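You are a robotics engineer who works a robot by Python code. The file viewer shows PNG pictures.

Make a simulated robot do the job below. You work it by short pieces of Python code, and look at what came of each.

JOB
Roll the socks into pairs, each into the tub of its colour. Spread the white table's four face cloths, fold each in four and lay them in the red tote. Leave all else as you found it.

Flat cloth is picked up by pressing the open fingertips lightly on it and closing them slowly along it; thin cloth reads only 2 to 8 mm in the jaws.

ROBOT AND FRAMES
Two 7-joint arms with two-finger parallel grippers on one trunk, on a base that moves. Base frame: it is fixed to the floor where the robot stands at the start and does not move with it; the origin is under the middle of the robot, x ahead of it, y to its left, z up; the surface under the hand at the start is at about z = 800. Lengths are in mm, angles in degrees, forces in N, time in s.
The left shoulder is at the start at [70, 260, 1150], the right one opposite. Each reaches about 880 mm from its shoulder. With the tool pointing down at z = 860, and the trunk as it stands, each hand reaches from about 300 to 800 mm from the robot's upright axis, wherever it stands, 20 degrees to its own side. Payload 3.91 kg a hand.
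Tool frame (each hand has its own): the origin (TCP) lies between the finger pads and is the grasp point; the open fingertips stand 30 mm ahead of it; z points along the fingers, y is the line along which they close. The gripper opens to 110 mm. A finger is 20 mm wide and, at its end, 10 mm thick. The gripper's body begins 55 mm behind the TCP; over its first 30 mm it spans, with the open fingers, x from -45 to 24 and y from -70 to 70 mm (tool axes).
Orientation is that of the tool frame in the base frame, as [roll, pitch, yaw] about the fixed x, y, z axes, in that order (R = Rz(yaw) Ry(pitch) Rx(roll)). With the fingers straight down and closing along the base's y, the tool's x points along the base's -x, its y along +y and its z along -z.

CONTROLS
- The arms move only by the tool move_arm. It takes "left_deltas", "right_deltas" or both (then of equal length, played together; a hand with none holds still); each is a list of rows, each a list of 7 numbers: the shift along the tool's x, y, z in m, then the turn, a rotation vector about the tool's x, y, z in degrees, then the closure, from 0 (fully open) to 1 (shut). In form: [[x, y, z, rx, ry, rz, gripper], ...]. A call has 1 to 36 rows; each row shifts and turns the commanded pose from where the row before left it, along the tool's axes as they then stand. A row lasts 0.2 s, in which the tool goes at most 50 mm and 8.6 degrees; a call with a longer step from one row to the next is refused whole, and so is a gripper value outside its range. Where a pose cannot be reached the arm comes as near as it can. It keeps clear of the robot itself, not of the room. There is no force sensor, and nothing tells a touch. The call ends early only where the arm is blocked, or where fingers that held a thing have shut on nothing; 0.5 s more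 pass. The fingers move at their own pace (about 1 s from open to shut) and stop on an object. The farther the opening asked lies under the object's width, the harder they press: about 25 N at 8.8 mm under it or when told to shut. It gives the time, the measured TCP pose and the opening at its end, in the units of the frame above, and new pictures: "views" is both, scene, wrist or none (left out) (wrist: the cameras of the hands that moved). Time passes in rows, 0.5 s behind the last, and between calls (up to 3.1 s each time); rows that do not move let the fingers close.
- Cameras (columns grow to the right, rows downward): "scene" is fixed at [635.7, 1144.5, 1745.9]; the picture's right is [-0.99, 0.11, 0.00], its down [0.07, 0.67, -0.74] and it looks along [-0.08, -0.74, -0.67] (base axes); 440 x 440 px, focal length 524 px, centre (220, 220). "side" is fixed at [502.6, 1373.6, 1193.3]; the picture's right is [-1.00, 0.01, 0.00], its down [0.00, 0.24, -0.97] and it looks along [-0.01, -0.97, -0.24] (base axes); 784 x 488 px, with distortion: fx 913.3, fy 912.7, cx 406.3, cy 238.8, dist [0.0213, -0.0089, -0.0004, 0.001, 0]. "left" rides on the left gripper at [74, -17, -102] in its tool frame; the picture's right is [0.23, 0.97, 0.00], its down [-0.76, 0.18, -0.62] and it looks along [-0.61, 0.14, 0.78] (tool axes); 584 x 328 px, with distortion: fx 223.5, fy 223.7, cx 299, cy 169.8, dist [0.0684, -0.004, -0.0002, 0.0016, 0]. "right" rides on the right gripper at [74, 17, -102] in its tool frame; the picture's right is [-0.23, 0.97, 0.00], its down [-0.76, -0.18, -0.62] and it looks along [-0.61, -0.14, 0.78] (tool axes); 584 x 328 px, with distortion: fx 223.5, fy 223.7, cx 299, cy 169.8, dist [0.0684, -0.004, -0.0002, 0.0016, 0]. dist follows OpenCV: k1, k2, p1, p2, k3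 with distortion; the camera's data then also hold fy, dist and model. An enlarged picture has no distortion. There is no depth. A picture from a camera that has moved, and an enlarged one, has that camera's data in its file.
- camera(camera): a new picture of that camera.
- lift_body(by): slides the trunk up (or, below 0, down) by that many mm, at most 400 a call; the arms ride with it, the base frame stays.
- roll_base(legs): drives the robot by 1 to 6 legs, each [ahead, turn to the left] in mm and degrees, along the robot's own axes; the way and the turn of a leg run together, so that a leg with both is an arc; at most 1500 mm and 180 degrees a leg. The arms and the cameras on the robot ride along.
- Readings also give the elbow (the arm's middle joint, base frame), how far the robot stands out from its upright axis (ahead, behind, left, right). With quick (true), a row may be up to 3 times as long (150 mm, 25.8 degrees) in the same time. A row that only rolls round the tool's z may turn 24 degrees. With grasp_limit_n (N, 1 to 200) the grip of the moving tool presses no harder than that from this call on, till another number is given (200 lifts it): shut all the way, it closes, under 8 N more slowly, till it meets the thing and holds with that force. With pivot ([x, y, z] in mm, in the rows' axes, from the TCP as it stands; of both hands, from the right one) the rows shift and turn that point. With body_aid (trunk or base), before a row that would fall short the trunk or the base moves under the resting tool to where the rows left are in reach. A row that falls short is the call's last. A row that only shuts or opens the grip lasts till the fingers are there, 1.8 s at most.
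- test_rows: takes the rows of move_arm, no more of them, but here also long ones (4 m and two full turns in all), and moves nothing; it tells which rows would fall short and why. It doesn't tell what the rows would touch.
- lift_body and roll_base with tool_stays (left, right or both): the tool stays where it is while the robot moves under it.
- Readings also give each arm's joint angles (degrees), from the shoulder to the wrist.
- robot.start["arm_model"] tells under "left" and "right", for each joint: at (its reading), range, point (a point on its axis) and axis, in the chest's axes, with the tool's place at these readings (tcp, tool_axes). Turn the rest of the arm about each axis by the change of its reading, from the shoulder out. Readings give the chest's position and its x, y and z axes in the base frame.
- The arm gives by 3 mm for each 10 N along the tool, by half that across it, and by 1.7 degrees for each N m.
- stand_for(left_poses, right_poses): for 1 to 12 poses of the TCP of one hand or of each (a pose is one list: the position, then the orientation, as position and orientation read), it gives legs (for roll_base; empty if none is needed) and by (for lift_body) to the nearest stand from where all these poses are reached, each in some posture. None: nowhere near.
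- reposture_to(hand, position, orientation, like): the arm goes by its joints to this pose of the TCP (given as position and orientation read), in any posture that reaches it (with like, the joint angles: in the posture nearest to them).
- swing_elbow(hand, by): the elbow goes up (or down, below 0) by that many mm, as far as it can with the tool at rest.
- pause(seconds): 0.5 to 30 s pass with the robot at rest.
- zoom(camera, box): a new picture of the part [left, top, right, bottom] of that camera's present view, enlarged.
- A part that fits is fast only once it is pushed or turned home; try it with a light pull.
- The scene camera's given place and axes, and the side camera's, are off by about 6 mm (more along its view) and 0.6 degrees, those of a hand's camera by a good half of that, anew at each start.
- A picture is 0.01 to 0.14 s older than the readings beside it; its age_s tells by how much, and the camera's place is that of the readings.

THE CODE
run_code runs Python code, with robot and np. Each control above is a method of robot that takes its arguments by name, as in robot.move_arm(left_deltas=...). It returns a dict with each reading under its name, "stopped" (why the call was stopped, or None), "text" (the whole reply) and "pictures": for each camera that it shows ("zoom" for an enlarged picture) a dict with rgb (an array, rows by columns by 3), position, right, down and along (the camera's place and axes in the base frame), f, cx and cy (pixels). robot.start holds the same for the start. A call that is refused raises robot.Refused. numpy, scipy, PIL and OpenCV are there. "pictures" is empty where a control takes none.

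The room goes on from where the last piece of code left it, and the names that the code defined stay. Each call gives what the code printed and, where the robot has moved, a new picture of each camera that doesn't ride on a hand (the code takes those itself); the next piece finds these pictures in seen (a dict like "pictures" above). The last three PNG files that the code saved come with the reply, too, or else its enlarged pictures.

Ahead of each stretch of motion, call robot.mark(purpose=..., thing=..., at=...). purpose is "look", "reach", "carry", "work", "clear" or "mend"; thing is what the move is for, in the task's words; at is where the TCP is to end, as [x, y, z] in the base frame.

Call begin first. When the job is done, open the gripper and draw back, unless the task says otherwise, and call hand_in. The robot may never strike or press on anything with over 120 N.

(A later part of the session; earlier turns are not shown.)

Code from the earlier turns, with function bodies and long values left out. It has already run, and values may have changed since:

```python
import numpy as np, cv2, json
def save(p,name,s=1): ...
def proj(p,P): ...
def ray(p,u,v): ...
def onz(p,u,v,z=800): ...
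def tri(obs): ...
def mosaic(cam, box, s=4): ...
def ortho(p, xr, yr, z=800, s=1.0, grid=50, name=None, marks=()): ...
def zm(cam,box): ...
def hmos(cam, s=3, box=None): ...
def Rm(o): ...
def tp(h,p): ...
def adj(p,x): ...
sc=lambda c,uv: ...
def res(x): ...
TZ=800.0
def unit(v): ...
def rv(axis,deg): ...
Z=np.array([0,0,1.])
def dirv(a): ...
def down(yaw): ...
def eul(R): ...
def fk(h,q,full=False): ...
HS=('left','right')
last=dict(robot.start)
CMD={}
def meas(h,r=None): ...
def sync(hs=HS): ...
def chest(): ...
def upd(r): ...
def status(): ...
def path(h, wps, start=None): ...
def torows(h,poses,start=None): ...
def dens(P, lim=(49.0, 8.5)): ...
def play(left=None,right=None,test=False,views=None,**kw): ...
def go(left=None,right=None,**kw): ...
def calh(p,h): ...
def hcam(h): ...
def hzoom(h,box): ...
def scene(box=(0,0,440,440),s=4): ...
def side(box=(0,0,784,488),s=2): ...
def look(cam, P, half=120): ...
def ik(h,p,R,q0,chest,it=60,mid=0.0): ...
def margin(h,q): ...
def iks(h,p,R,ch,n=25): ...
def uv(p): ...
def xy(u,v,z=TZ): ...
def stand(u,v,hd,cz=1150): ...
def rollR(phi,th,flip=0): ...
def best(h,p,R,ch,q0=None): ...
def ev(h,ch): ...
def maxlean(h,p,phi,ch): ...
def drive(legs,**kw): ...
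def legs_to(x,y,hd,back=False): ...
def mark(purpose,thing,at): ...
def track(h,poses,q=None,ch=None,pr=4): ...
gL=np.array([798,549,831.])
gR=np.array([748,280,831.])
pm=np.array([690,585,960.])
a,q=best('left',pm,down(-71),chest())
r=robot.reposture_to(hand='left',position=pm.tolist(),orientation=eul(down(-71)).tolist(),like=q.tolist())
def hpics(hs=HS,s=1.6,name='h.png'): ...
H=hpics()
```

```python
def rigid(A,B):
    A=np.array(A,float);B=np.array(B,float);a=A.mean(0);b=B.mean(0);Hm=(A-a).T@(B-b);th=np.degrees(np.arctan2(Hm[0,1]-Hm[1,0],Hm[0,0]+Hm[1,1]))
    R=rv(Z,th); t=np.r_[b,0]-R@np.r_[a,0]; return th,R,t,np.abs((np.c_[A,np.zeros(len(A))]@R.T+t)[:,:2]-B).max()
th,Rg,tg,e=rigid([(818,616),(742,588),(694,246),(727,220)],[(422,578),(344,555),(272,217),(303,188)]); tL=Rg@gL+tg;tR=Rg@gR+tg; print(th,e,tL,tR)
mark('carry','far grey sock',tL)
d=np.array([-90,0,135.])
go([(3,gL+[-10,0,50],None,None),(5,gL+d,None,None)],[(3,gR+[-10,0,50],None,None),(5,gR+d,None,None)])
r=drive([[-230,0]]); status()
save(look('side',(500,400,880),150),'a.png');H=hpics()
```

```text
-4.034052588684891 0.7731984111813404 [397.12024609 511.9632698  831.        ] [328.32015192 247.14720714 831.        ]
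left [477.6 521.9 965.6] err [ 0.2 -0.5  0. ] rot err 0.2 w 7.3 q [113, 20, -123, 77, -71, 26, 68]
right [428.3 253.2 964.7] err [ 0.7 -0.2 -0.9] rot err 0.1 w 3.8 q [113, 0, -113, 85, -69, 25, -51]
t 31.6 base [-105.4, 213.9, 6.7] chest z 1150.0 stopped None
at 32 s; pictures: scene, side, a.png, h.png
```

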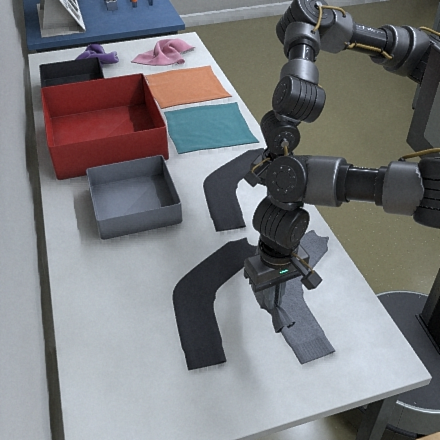

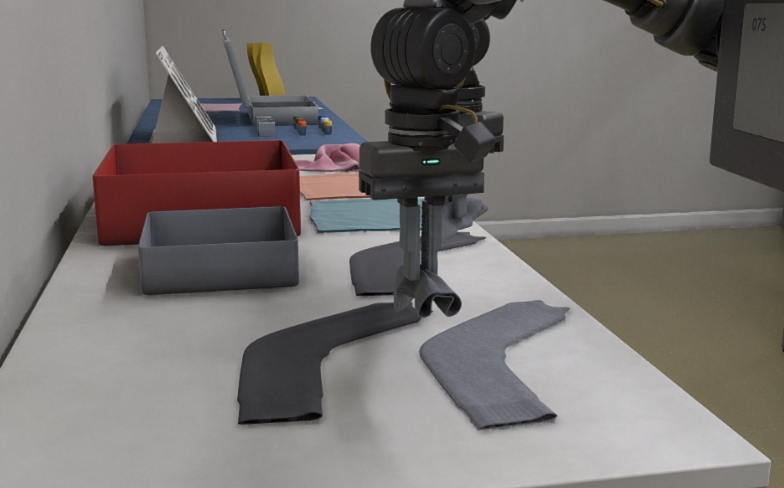

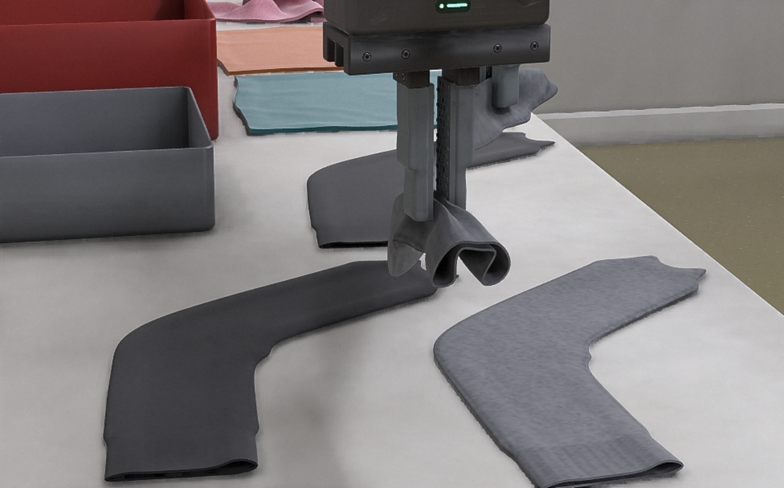

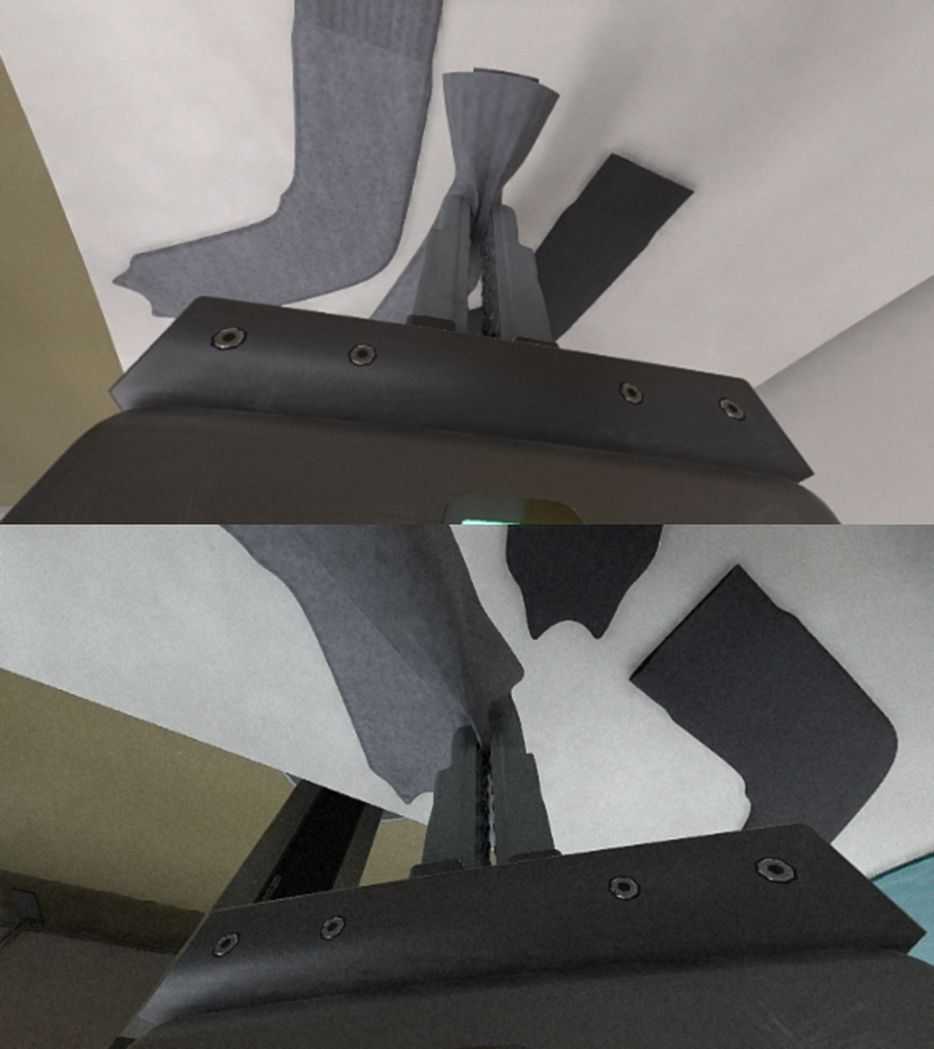

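```python
mark('carry','far grey sock',tL)
w=lambda t,yaw:[(5,t+[35,0,55],down(yaw),None),(5,t+[0,0,6],None,None),(1,None,None,None)]
go(w(tL,-75),w(tR,-131)); status()
save(look('side',(400,400,830),110),'a.png');H=hpics()
```

```text
left [397.  512.  836.9] err [-0.1  0.  -0.1] rot err 0.3 w 7.3 q [102, 27, -122, 98, -63, 7, 78]
right [328.1 247.1 836.6] err [-0.2 -0.  -0.4] rot err 0.3 w 3.8 q [99, 0, -113, 105, -66, 3, -29]
t 35.3 base [-105.3, 213.9, 6.7] chest z 1149.6 stopped None
at 36 s; pictures: scene, side, a.png, h.png
```

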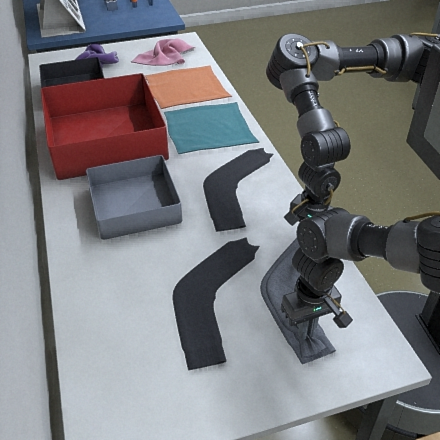

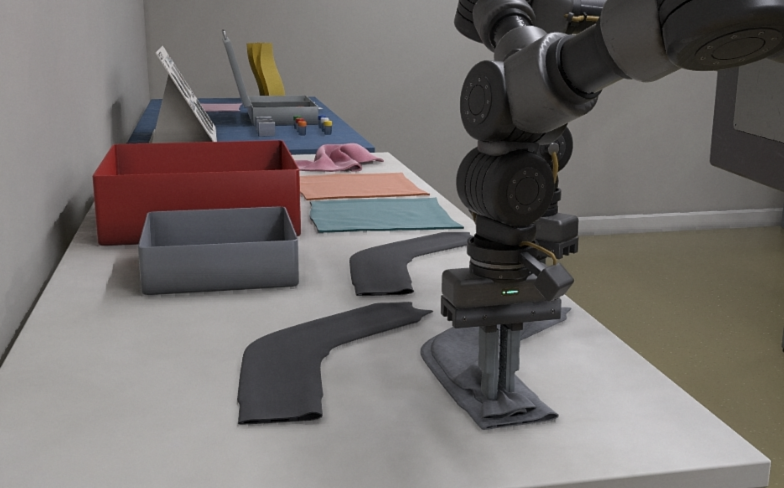

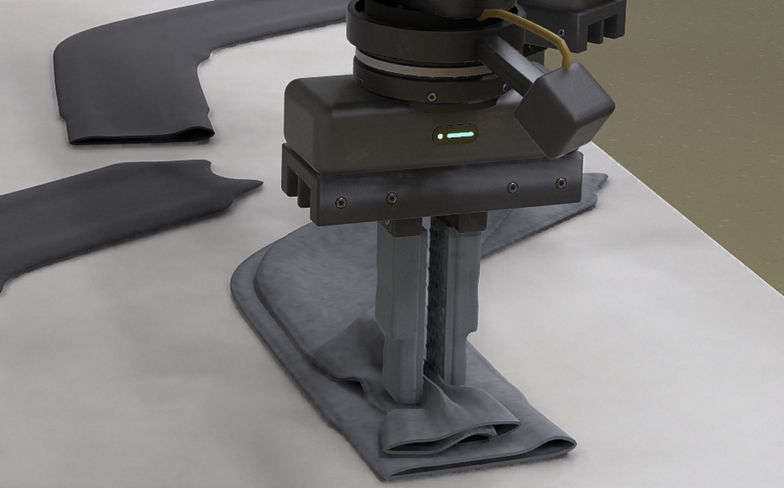

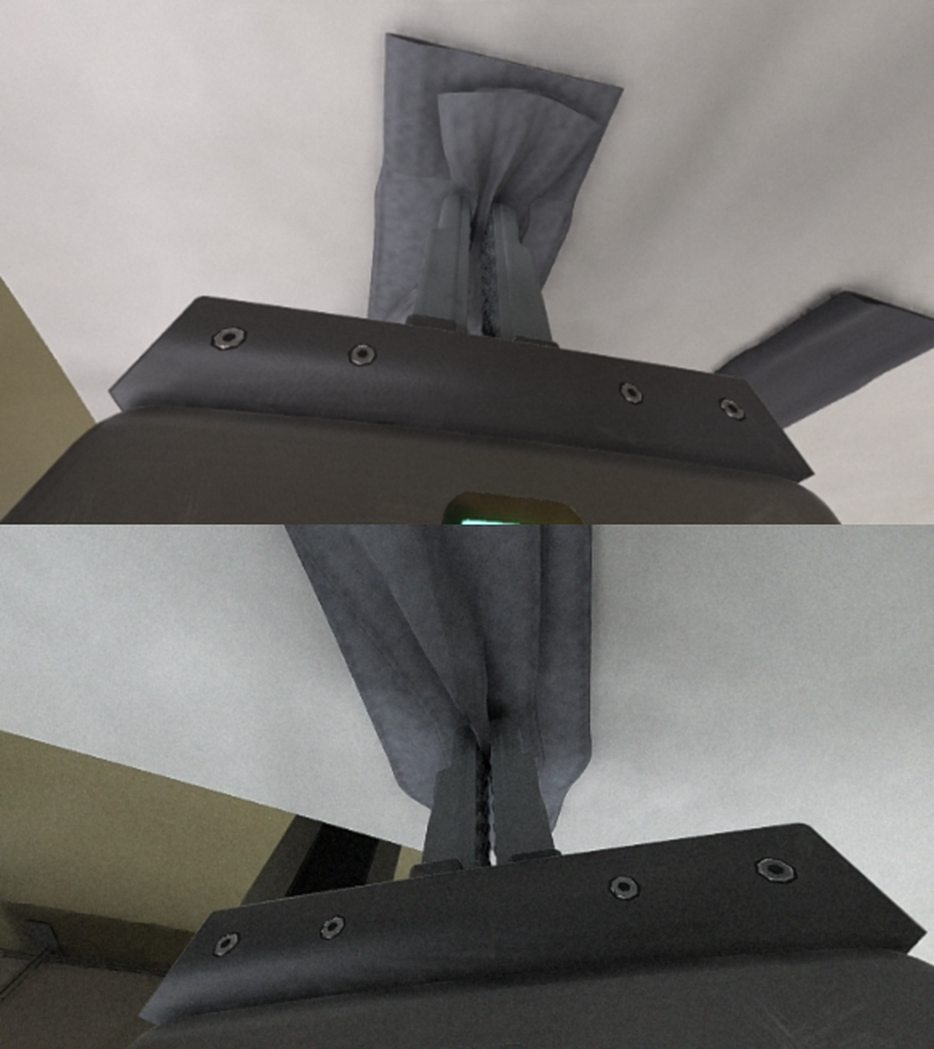

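```python
mark('clear','far grey sock',tL+[0,0,110])
e=12*dirv(105)
go([(3,tL+e+[0,0,7],None,None),(5,tL+e+[0,0,6],None,50),(1,None,None,None),(5,tL+e+[20,-20,110],down(-100),None)],[(3,None,None,None),(5,tR+[0,0,5],None,50),(1,None,None,None),(5,tR+[20,-40,110],None,None)]); status()
save(look('side',(400,400,830),110),'a.png');H=hpics()
```

```text
left [413.7 504.  941.3] err [-0.3  0.4  0.3] rot err 0.1 w 50.4 q [114, 26, -121, 98, -67, 19, 53]
right [348.3 207.2 940.9] err [-0.   0.1 -0.1] rot err 0.2 w 49.7 q [111, 8, -108, 111, -69, 15, -30]
t 39.9 base [-105.4, 213.9, 6.7] chest z 1150.1 stopped None
at 40 s; pictures: scene, side, a.png, h.png
```

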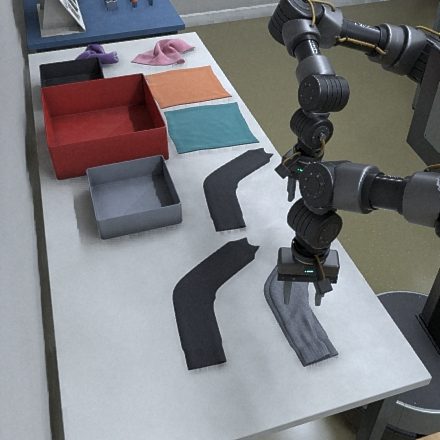

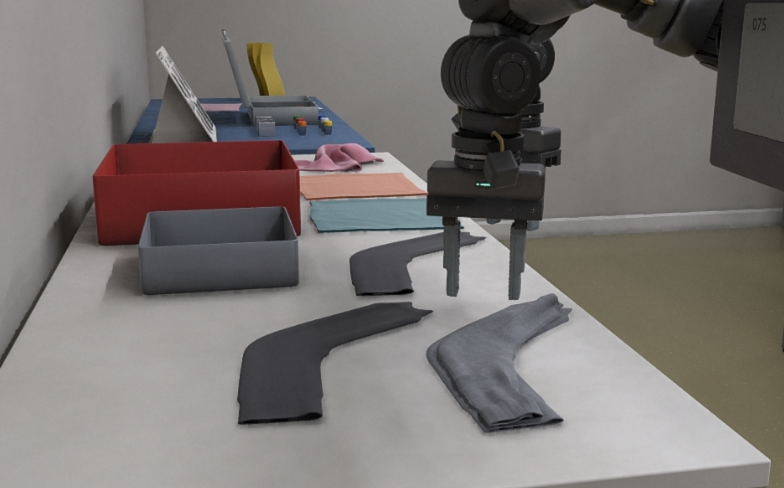

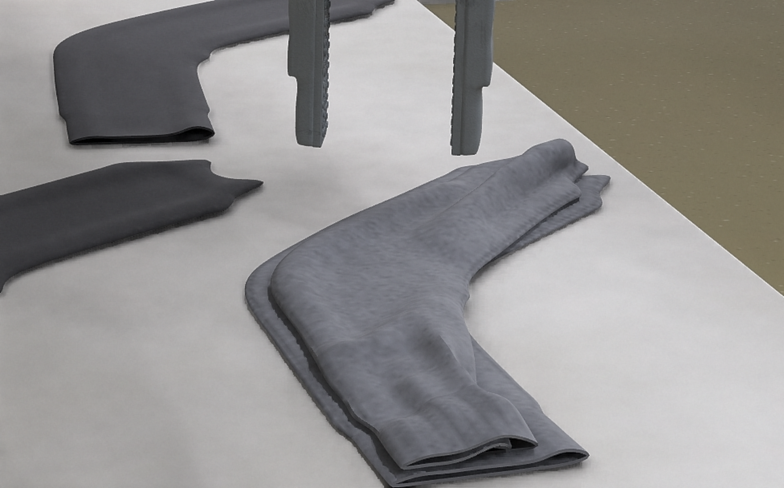

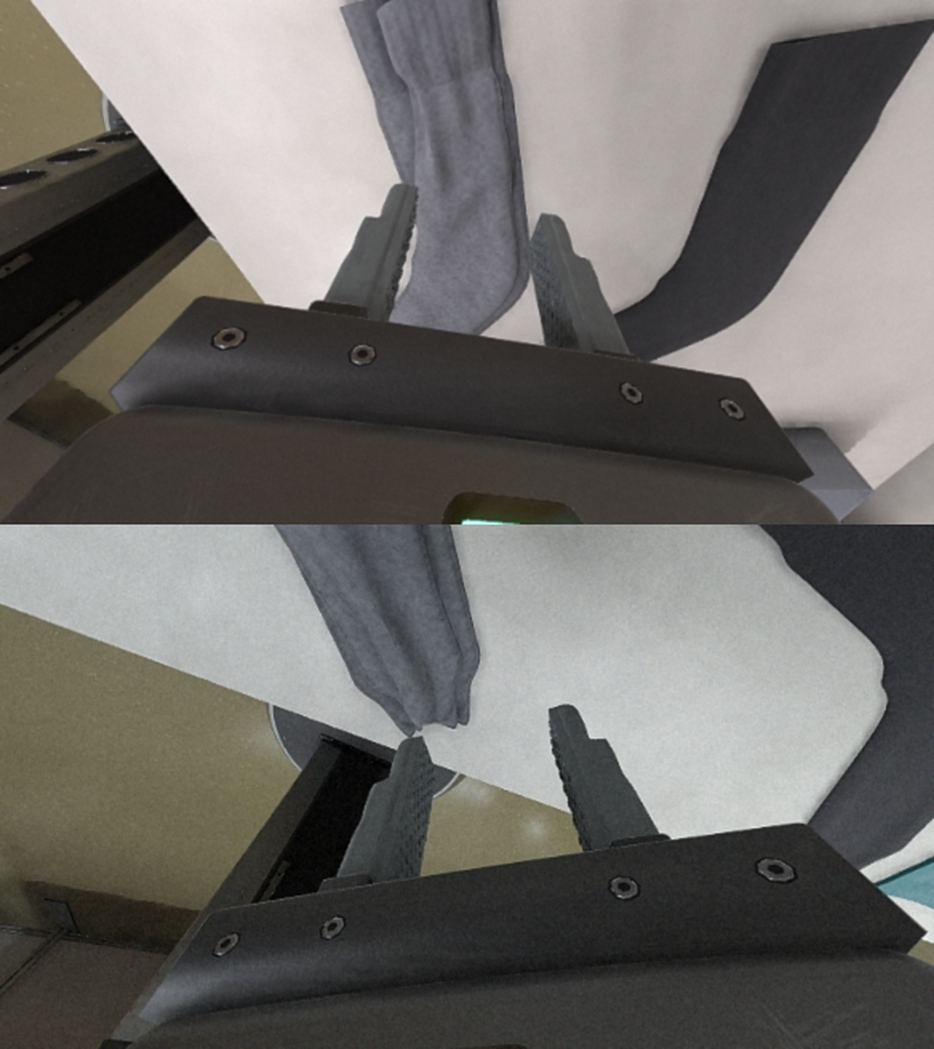

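```python
Sx=scene((240,200,360,380),5)
save(np.hstack([ortho(H['right'],(230,500),(130,400),806,2),ortho(H['left'],(230,500),(300,600),806,2),ortho(Sx,(230,500),(250,600),806,2)]),'a.png')
bx,by,_=last['robot x, y, heading']
for hd in(-5,-12,-20):
  for cz in(1150,1220):
    print(hd,cz,ev('left',(np.array([bx,by,cz]),rv(Z,hd))).round(0))
```

```text
-5 1150 [-16.  35.   7.  28.   5.  46.   5.  41.]
-5 1220 [-21.  35.   5.  29.   4.  54.   5.  49.]
-12 1150 [ 2. 37.  7. 28.  6. 40.  4. 37.]
-12 1220 [ 2. 38.  6. 30.  5. 48.  4. 45.]
-20 1150 [ 7. 31.  7. 29.  6. 35.  2. 34.]
-20 1220 [ 5. 40.  5. 32.  5. 43.  3. 42.]
at 40 s; pictures: a.png
```

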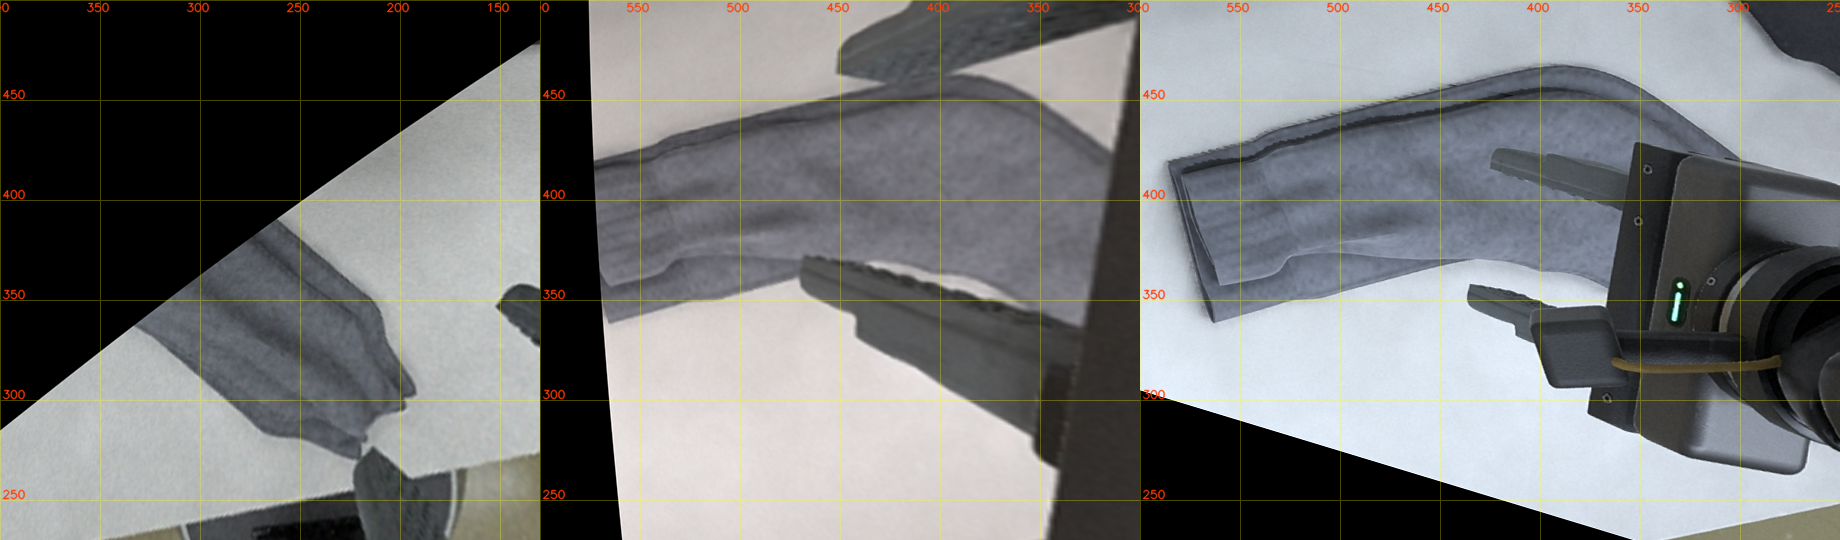

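```python
class Line:
    def __init__(s,o,phi,flip=0): s.o=np.array([o[0],o[1],TZ],float); s.phi=phi; s.d=dirv(phi); s.n=dirv(phi+90); s.flip=flip
    def pt(s,a,h=0,l=0): return s.o+a*s.d+l*s.n+h*Z
    def pose(s,a,h,th,l=0,ahead=30):   # (a,h): the point 'ahead' mm ahead of the TCP
        R=rollR(s.phi,th,s.flip); return s.pt(a,h,l)-ahead*R[:,2],R
    def wp(s,n,a,h,th,w=None,l=0,ahead=30): return (n,*s.pose(a,h,th,l,ahead),w)
    def loc(s,p): q=np.array(p)-s.o; return np.array([q@s.d,q[2],q@s.n])
ln=Line((290,208),52)
mark('reach','grey socks, toe end',ln.pose(19,2,-4)[0])
drive([[0,-22]])
go([ln.wp(14,19,30,-4,50)],[(14,(400,-30,960),down(-215),None)]); status()
H=hpics(); save(ortho(H['left'],(230,430),(130,360),806,3,marks=[ln.pt(0),ln.pt(44),ln.pt(100)]),'a.png')
```

```text
left [300.3 222.2 859.5] err [-0.1  0.9 -0.4] rot err 0.3 w 50.4 q [109, 8, -122, 127, -59, -1, 0]
right [399.6 -29.7 958.9] err [-0.4  0.3 -1.1] rot err 0.2 w 49.7 q [113, 10, -115, 90, -69, 22, 9]
t 45.0 base [-107.5, 210.1, -15.3] chest z 1150.2 stopped None
at 45 s; pictures: scene, side, h.png, a.png
```

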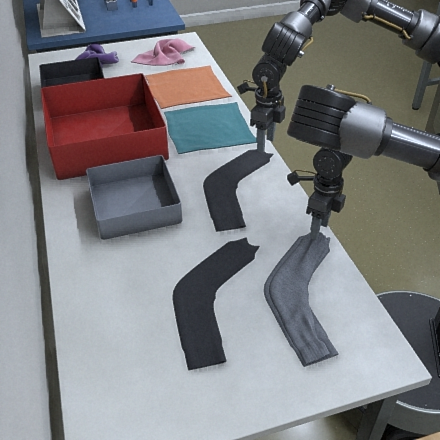

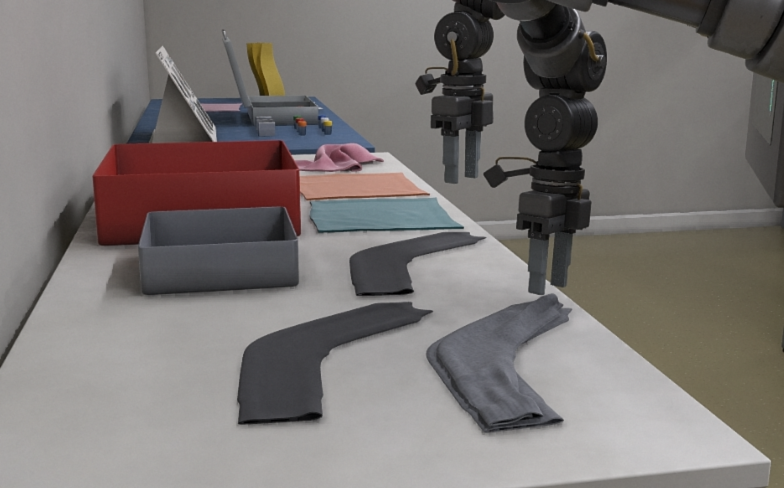

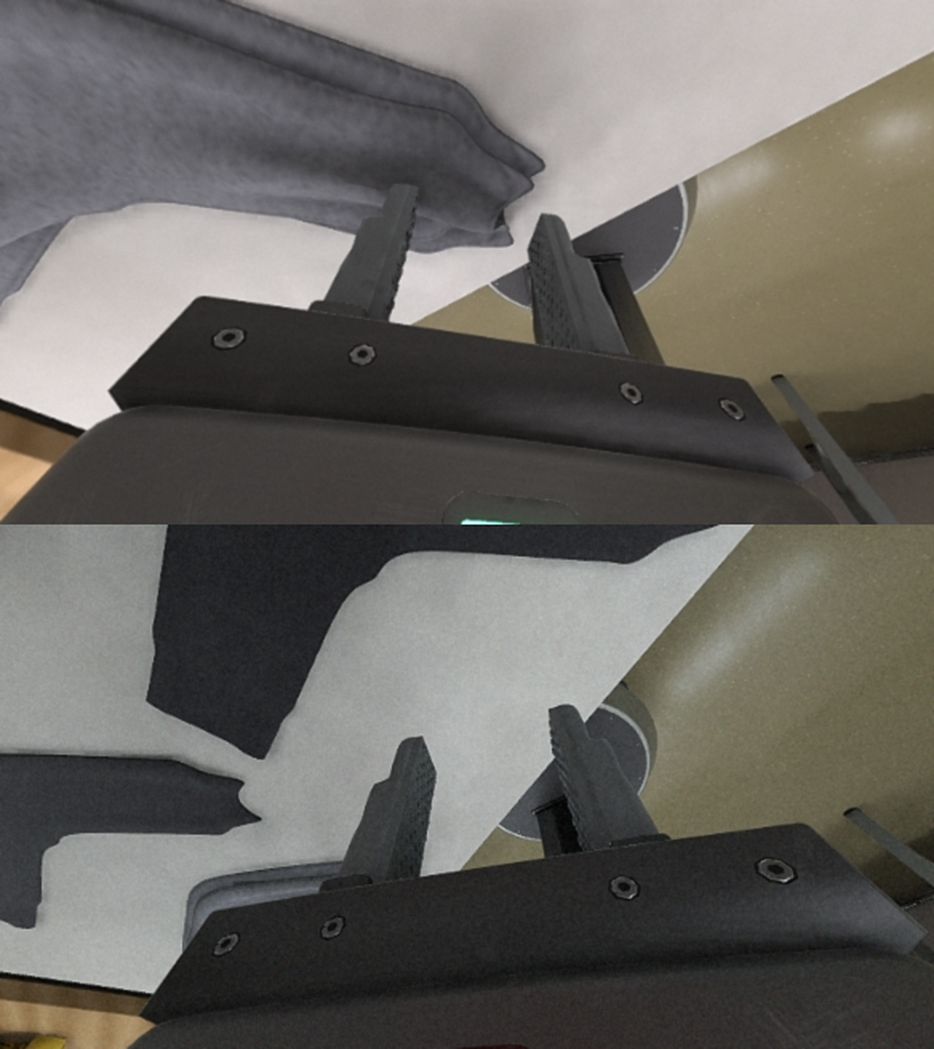

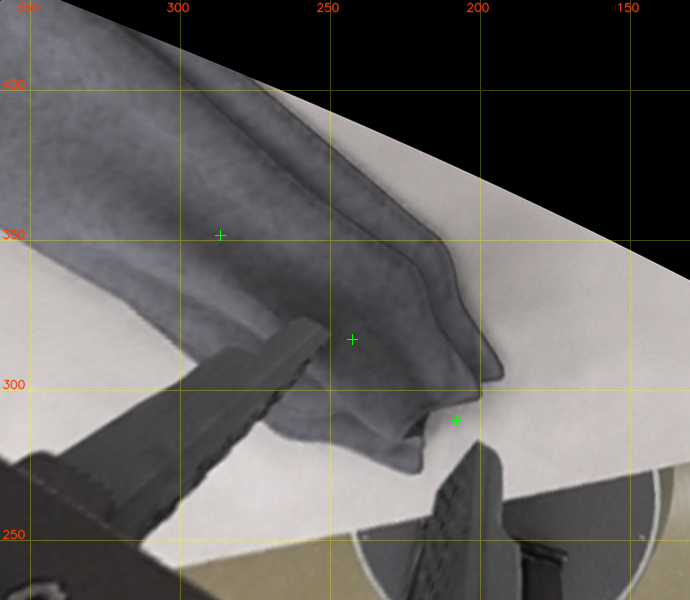

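```python
mark('reach','grey socks, toe end',ln.pose(42,1.5,-9)[0])
go([ln.wp(4,23,2.5,-5,50),ln.wp(1,23,2.5,-5,50),ln.wp(8,42,1.5,-9,0),(2,None,None,None)]); status()
H=hpics(('left',)); save(look('side',ln.pt(50,20),70),'a.png');save(look('scene',ln.pt(50,20),90),'b.png',1.5)
```

```text
left [312.7 237.3 833. ] err [-0.3 -0.1  1.9] rot err 0.4 w 8.0 q [106, 6, -126, 124, -62, -5, 0]
right [399.  -30.1 959.2] err [-1.  -0.1 -0.8] rot err 0.2 w 49.7 q [113, 10, -115, 90, -69, 22, 9]
t 48.0 base [-107.5, 210.1, -15.3] chest z 1150.2 stopped None
at 48 s; pictures: scene, side, h.png, a.png, b.png
```

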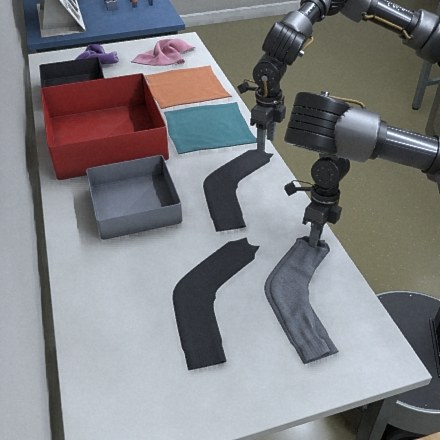

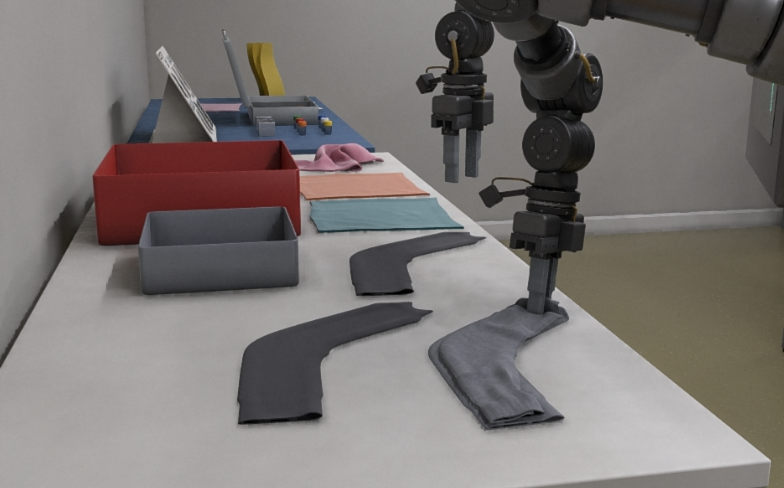

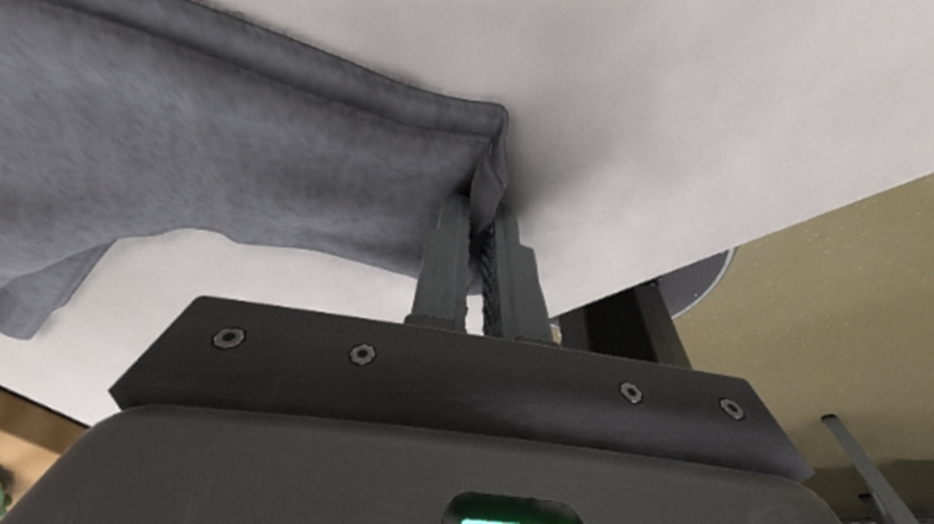

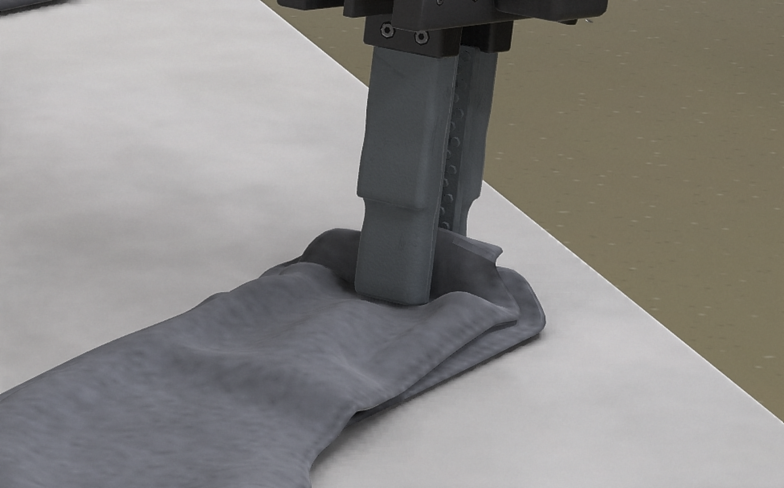

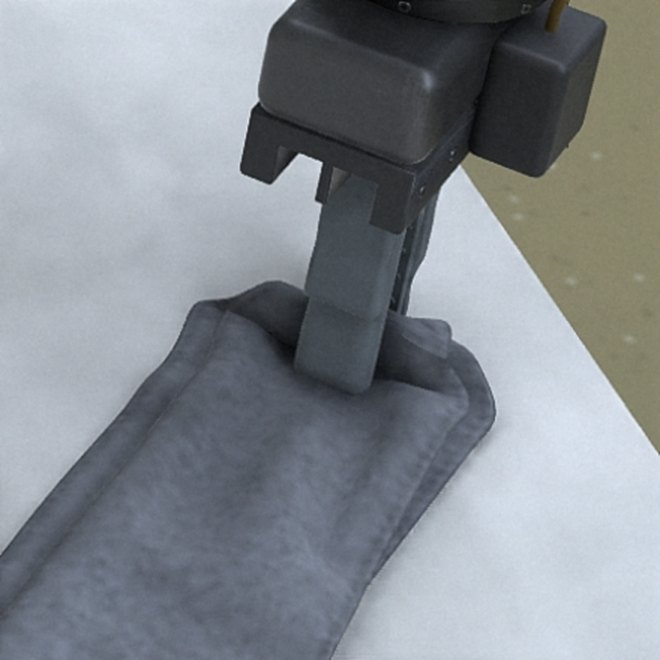

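```python
mark('work','grey socks',ln.pose(100,33,56)[0])
go([ln.wp(3,48,28,10),ln.wp(4,72,50,35),ln.wp(4,100,33,56)]); status()
H=hpics(('left',)); save(look('side',ln.pt(80,20),80),'a.png');save(look('scene',ln.pt(80,20),100),'b.png',1.5)
```

```text
left [367.2 307.1 849.8] err [0.3 0.7 0. ] rot err 0.3 w 4.9 q [91, 51, -121, 103, -30, 42, -52]
right [399.5 -30.  959.1] err [-0.5  0.  -0.9] rot err 0.2 w 49.7 q [113, 10, -115, 90, -70, 23, 9]
t 50.8 base [-107.5, 210.1, -15.3] chest z 1149.3 stopped None
at 51 s; pictures: scene, side, h.png, a.png, b.png
```

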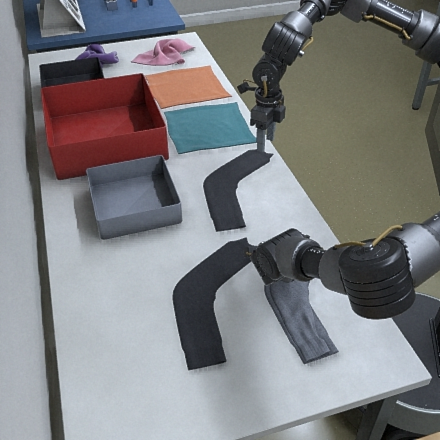

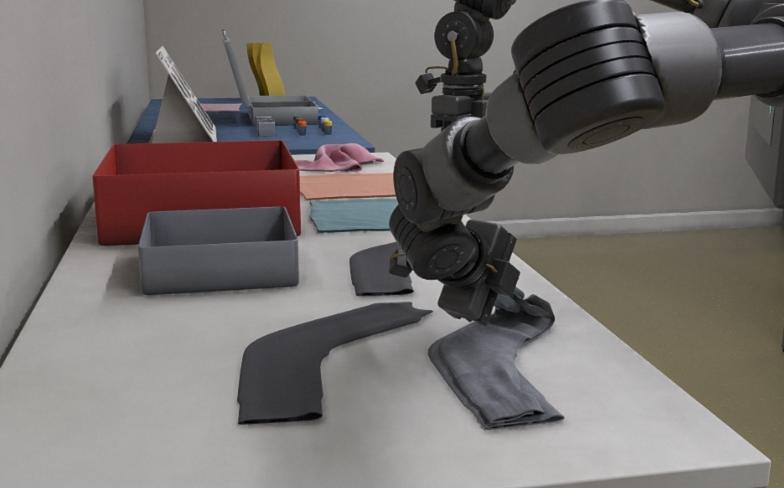

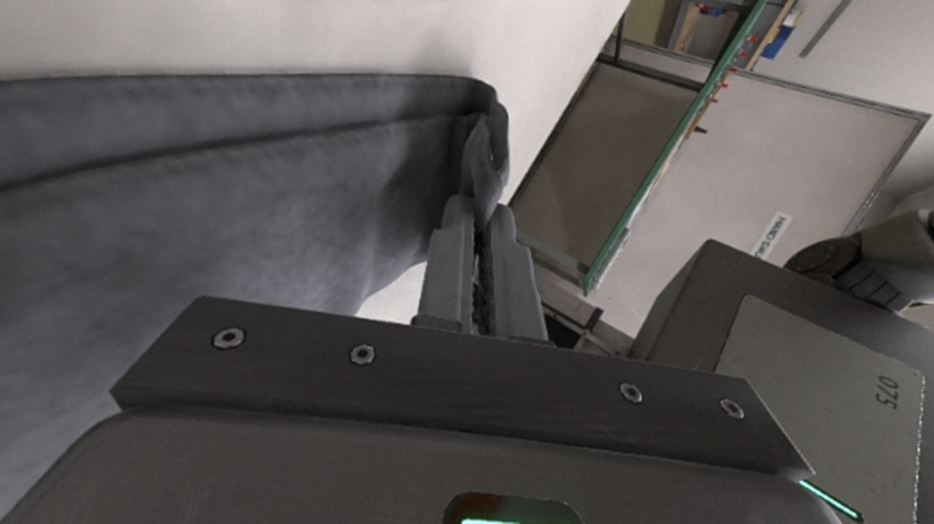

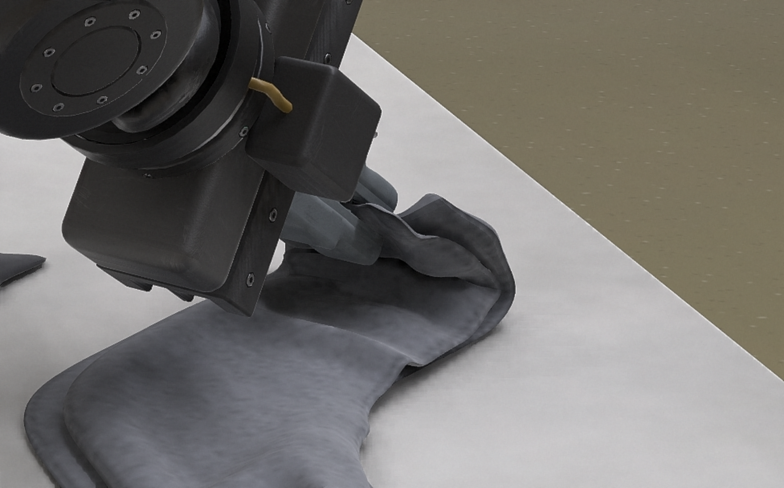

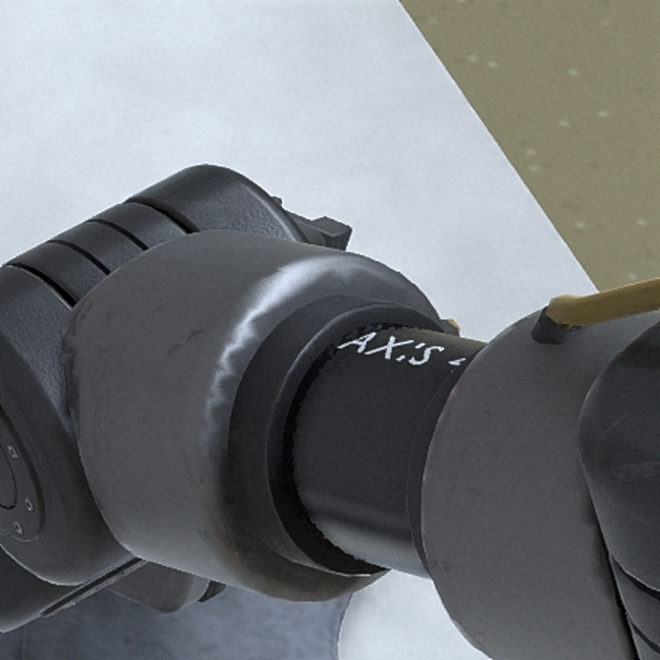

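```python
mark('work','grey socks',ln.pose(115,75,-10)[0])
go([ln.wp(4,125,27,54),ln.wp(3,126,28,54,18),ln.wp(4,162,45,50,22),ln.wp(4,150,75,25,60),ln.wp(5,115,65,-10,95)]); status()
H=hpics(('left',)); save(look('side',ln.pt(100,20),80),'a.png');save(look('scene',ln.pt(100,20),100),'b.png',1.5)
```

```text
left [357.2 294.7 894.8] err [-0.4  0.2  0.3] rot err 0.4 w 95.2 q [115, 18, -124, 128, -65, 2, -10]
right [399.8 -29.8 958.5] err [-0.2  0.2 -1.5] rot err 0.1 w 49.7 q [113, 10, -115, 90, -69, 22, 9]
t 56.1 base [-107.5, 210.1, -15.3] chest z 1149.8 stopped None
at 56 s; pictures: scene, side, h.png, a.png, b.png
```

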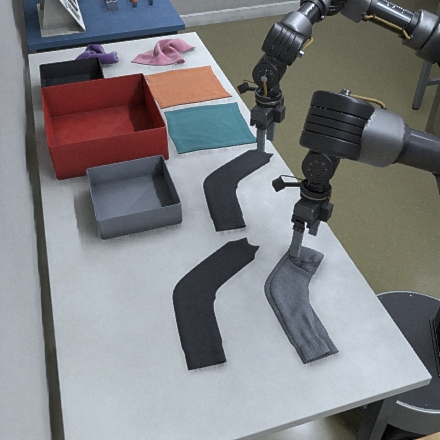

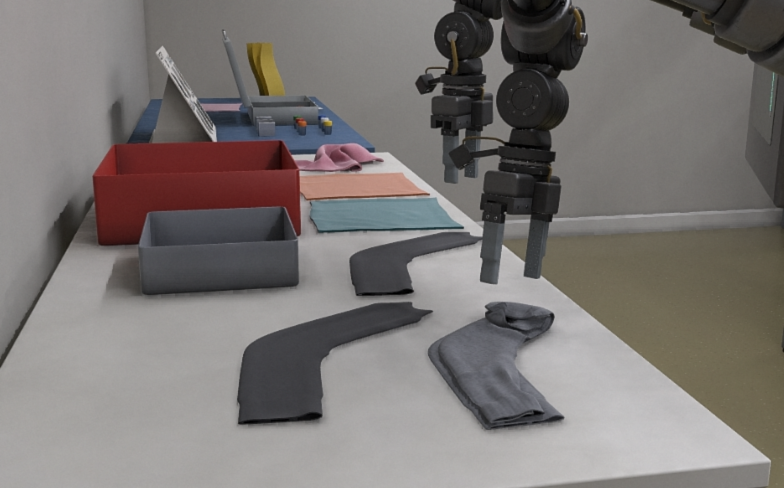

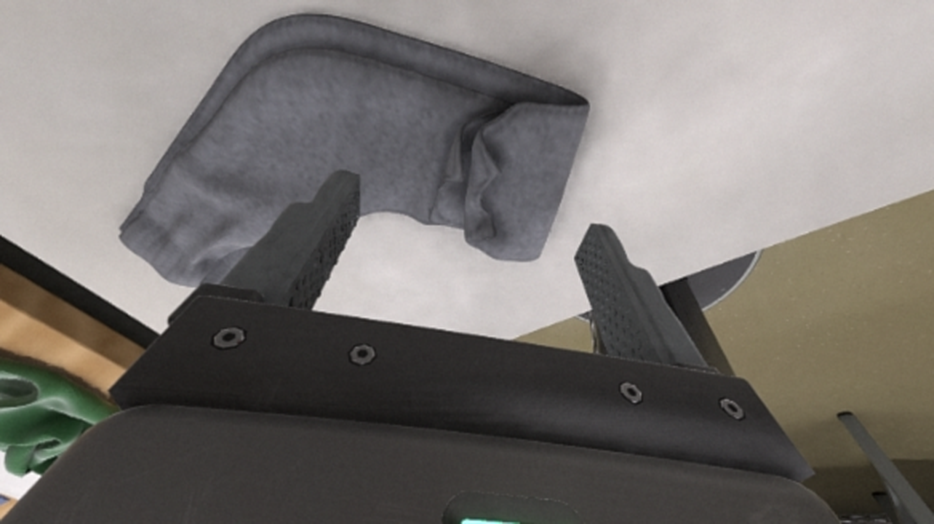

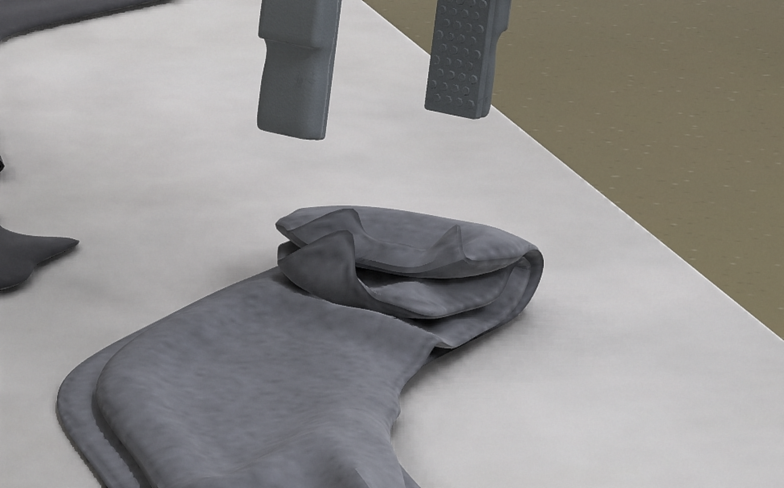

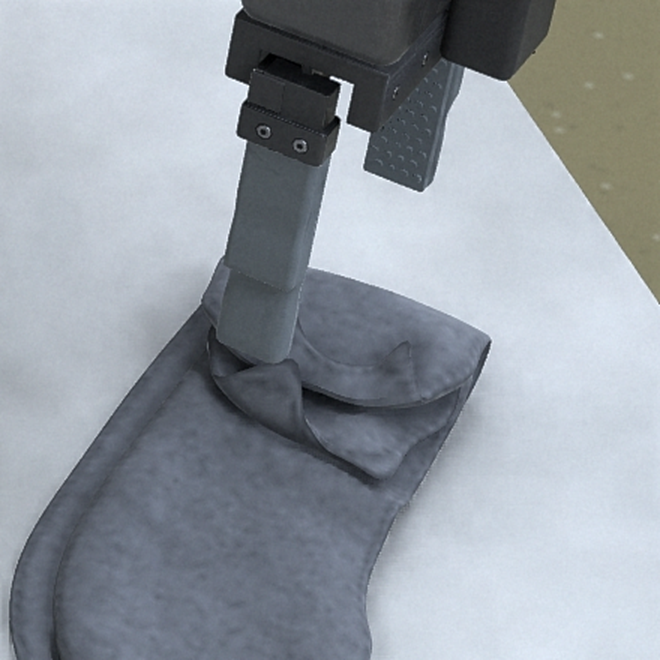

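```python
def lortho(p,ln,ar,lr=(-70,70),h=10,s=3,g=20):
    A=np.arange(ar[0],ar[1],1/s);Lr=np.arange(lr[1],lr[0],-1/s);AA,LL=np.meshgrid(A,Lr)
    P=ln.o+AA[...,None]*ln.d+LL[...,None]*ln.n+h*Z; m=proj(p,P).astype(np.float32); im=cv2.remap(p['rgb'],m[...,0],m[...,1],cv2.INTER_CUBIC); ov=im.copy()
    xs=range(int(np.ceil(ar[0]/g))*g,int(ar[1]),g); ls=range(int(np.ceil(lr[0]/g))*g,int(lr[1]),g)
    for a in xs: c=int((a-ar[0])*s);cv2.line(ov,(c,0),(c,im.shape[0]),(255,255,0),1)
    for l in ls: r=int((lr[1]-l)*s);cv2.line(ov,(0,r),(im.shape[1],r),(255,255,0),1)
    im=cv2.addWeighted(im,.75,ov,.25,0)
    for a in xs: cv2.putText(im,str(a),(int((a-ar[0])*s)-10,11),0,.38,(255,60,0),1,cv2.LINE_AA)
    for l in ls: cv2.putText(im,str(l),(1,int((lr[1]-l)*s)-2),0,.38,(255,60,0),1,cv2.LINE_AA)
    return im
def lside(p,ln,ar,l,hr=(-10,90),s=3,g=20):
    # the picture thrown on the upright plane at lateral offset l
    A=np.arange(ar[0],ar[1],1/s);Hh=np.arange(hr[1],hr[0],-1/s);AA,HH=np.meshgrid(A,Hh)
    P=ln.o+AA[...,None]*ln.d+l*ln.n+HH[...,None]*Z; m=proj(p,P).astype(np.float32); im=cv2.remap(p['rgb'],m[...,0],m[...,1],cv2.INTER_CUBIC); ov=im.copy()
    xs=range(int(np.ceil(ar[0]/g))*g,int(ar[1]),g); ls=range(int(np.ceil(hr[0]/g))*g,int(hr[1]),g)
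    for a in xs: c=int((a-ar[0])*s);cv2.line(ov,(c,0),(c,im.shape[0]),(255,255,0),1)
    for l_ in ls: r=int((hr[1]-l_)*s);cv2.line(ov,(0,r),(im.shape[1],r),(255,255,0),1)
    im=cv2.addWeighted(im,.75,ov,.25,0)
    for a in xs: cv2.putText(im,str(a),(int((a-ar[0])*s)-10,11),0,.38,(255,60,0),1,cv2.LINE_AA)
    for l_ in ls: cv2.putText(im,str(l_),(1,int((hr[1]-l_)*s)-2),0,.38,(255,60,0),1,cv2.LINE_AA)
    return im
def gam(im,g): return (255*(im/255.)**g).astype(np.uint8)
def rollview(ln,a,h=15,hand='left',g=1.0,name='a.png',l0=42):
    hz=hzoom(hand,[110,0,490,213]); sd=look('side',ln.pt(a,20),90); sc_=look('scene',ln.pt(a,20),120); ar=(a-90,a+110)
    top=np.hstack([lortho(hz,ln,ar,h=h),lortho(sc_,ln,ar,h=h)]); bot=np.hstack([lside(hz,ln,ar,-l0),lside(sd,ln,ar,l0)])
    save(gam(np.vstack([top,bot]),g),name); return hz,sd,sc_
_=rollview(ln,110)
```

```text
at 56 s; pictures: a.png
```

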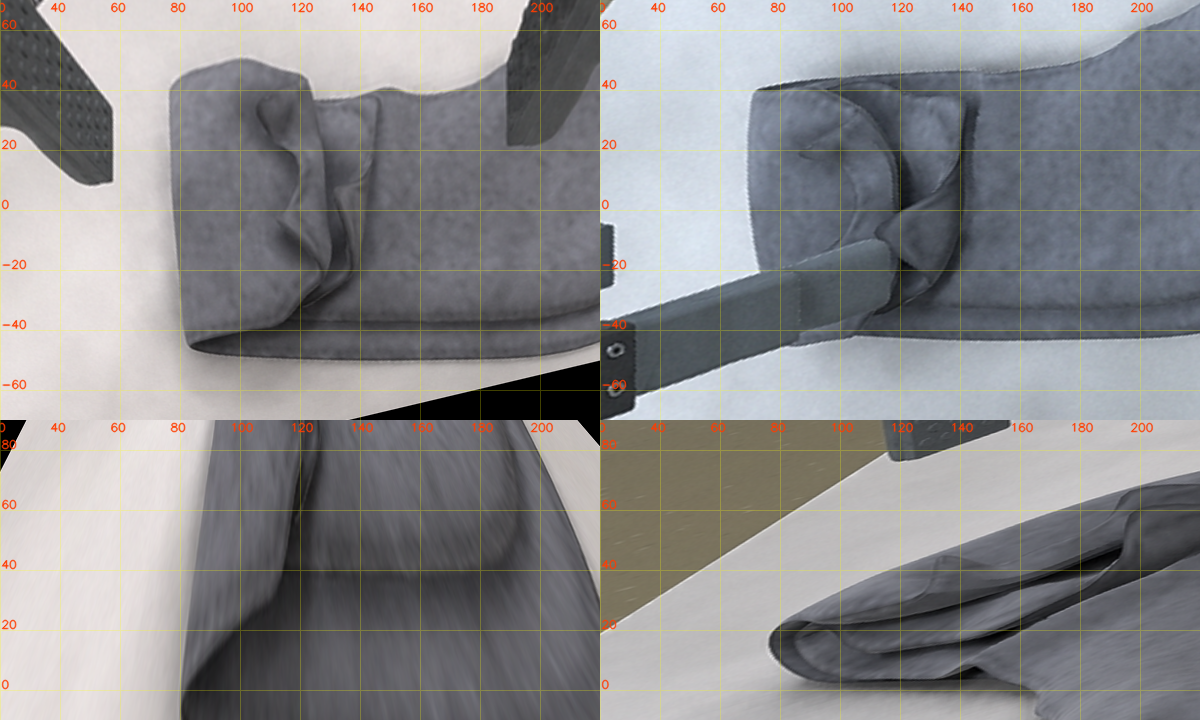

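```python
def fw(ln,n,a,h,th,w,cmd=None,l=0):
    # waypoint by the front fingertip's inner edge (a,h), lean th, opening w
    t=np.radians(th); return ln.wp(n,a-w/2*np.cos(t),h+w/2*np.sin(t),th,w if cmd is None else cmd,l)
mark('reach','grey socks',fw(ln,1,110,12,-26,18)[1])
go([fw(ln,4,110,40,-13,46),fw(ln,3,110,13,-13,46),fw(ln,4,110,12,-19,30),fw(ln,4,110,11,-26,16,0),(2,None,None,None)]); status()
H=hpics(('left',)); save(look('side',ln.pt(110,20),70),'a.png');save(look('scene',ln.pt(110,20),90),'b.png',1.5)
```

```text
left [345.  278.5 835.3] err [-0.2 -0.2  0.8] rot err 0.5 w 7.0 q [106, -1, -130, 123, -73, -4, 5]
right [399.6 -29.8 958.6] err [-0.4  0.2 -1.4] rot err 0.1 w 49.7 q [113, 10, -115, 90, -69, 22, 9]
t 59.7 base [-107.5, 210.1, -15.3] chest z 1150.0 stopped None
at 60 s; pictures: scene, side, h.png, a.png, b.png
```

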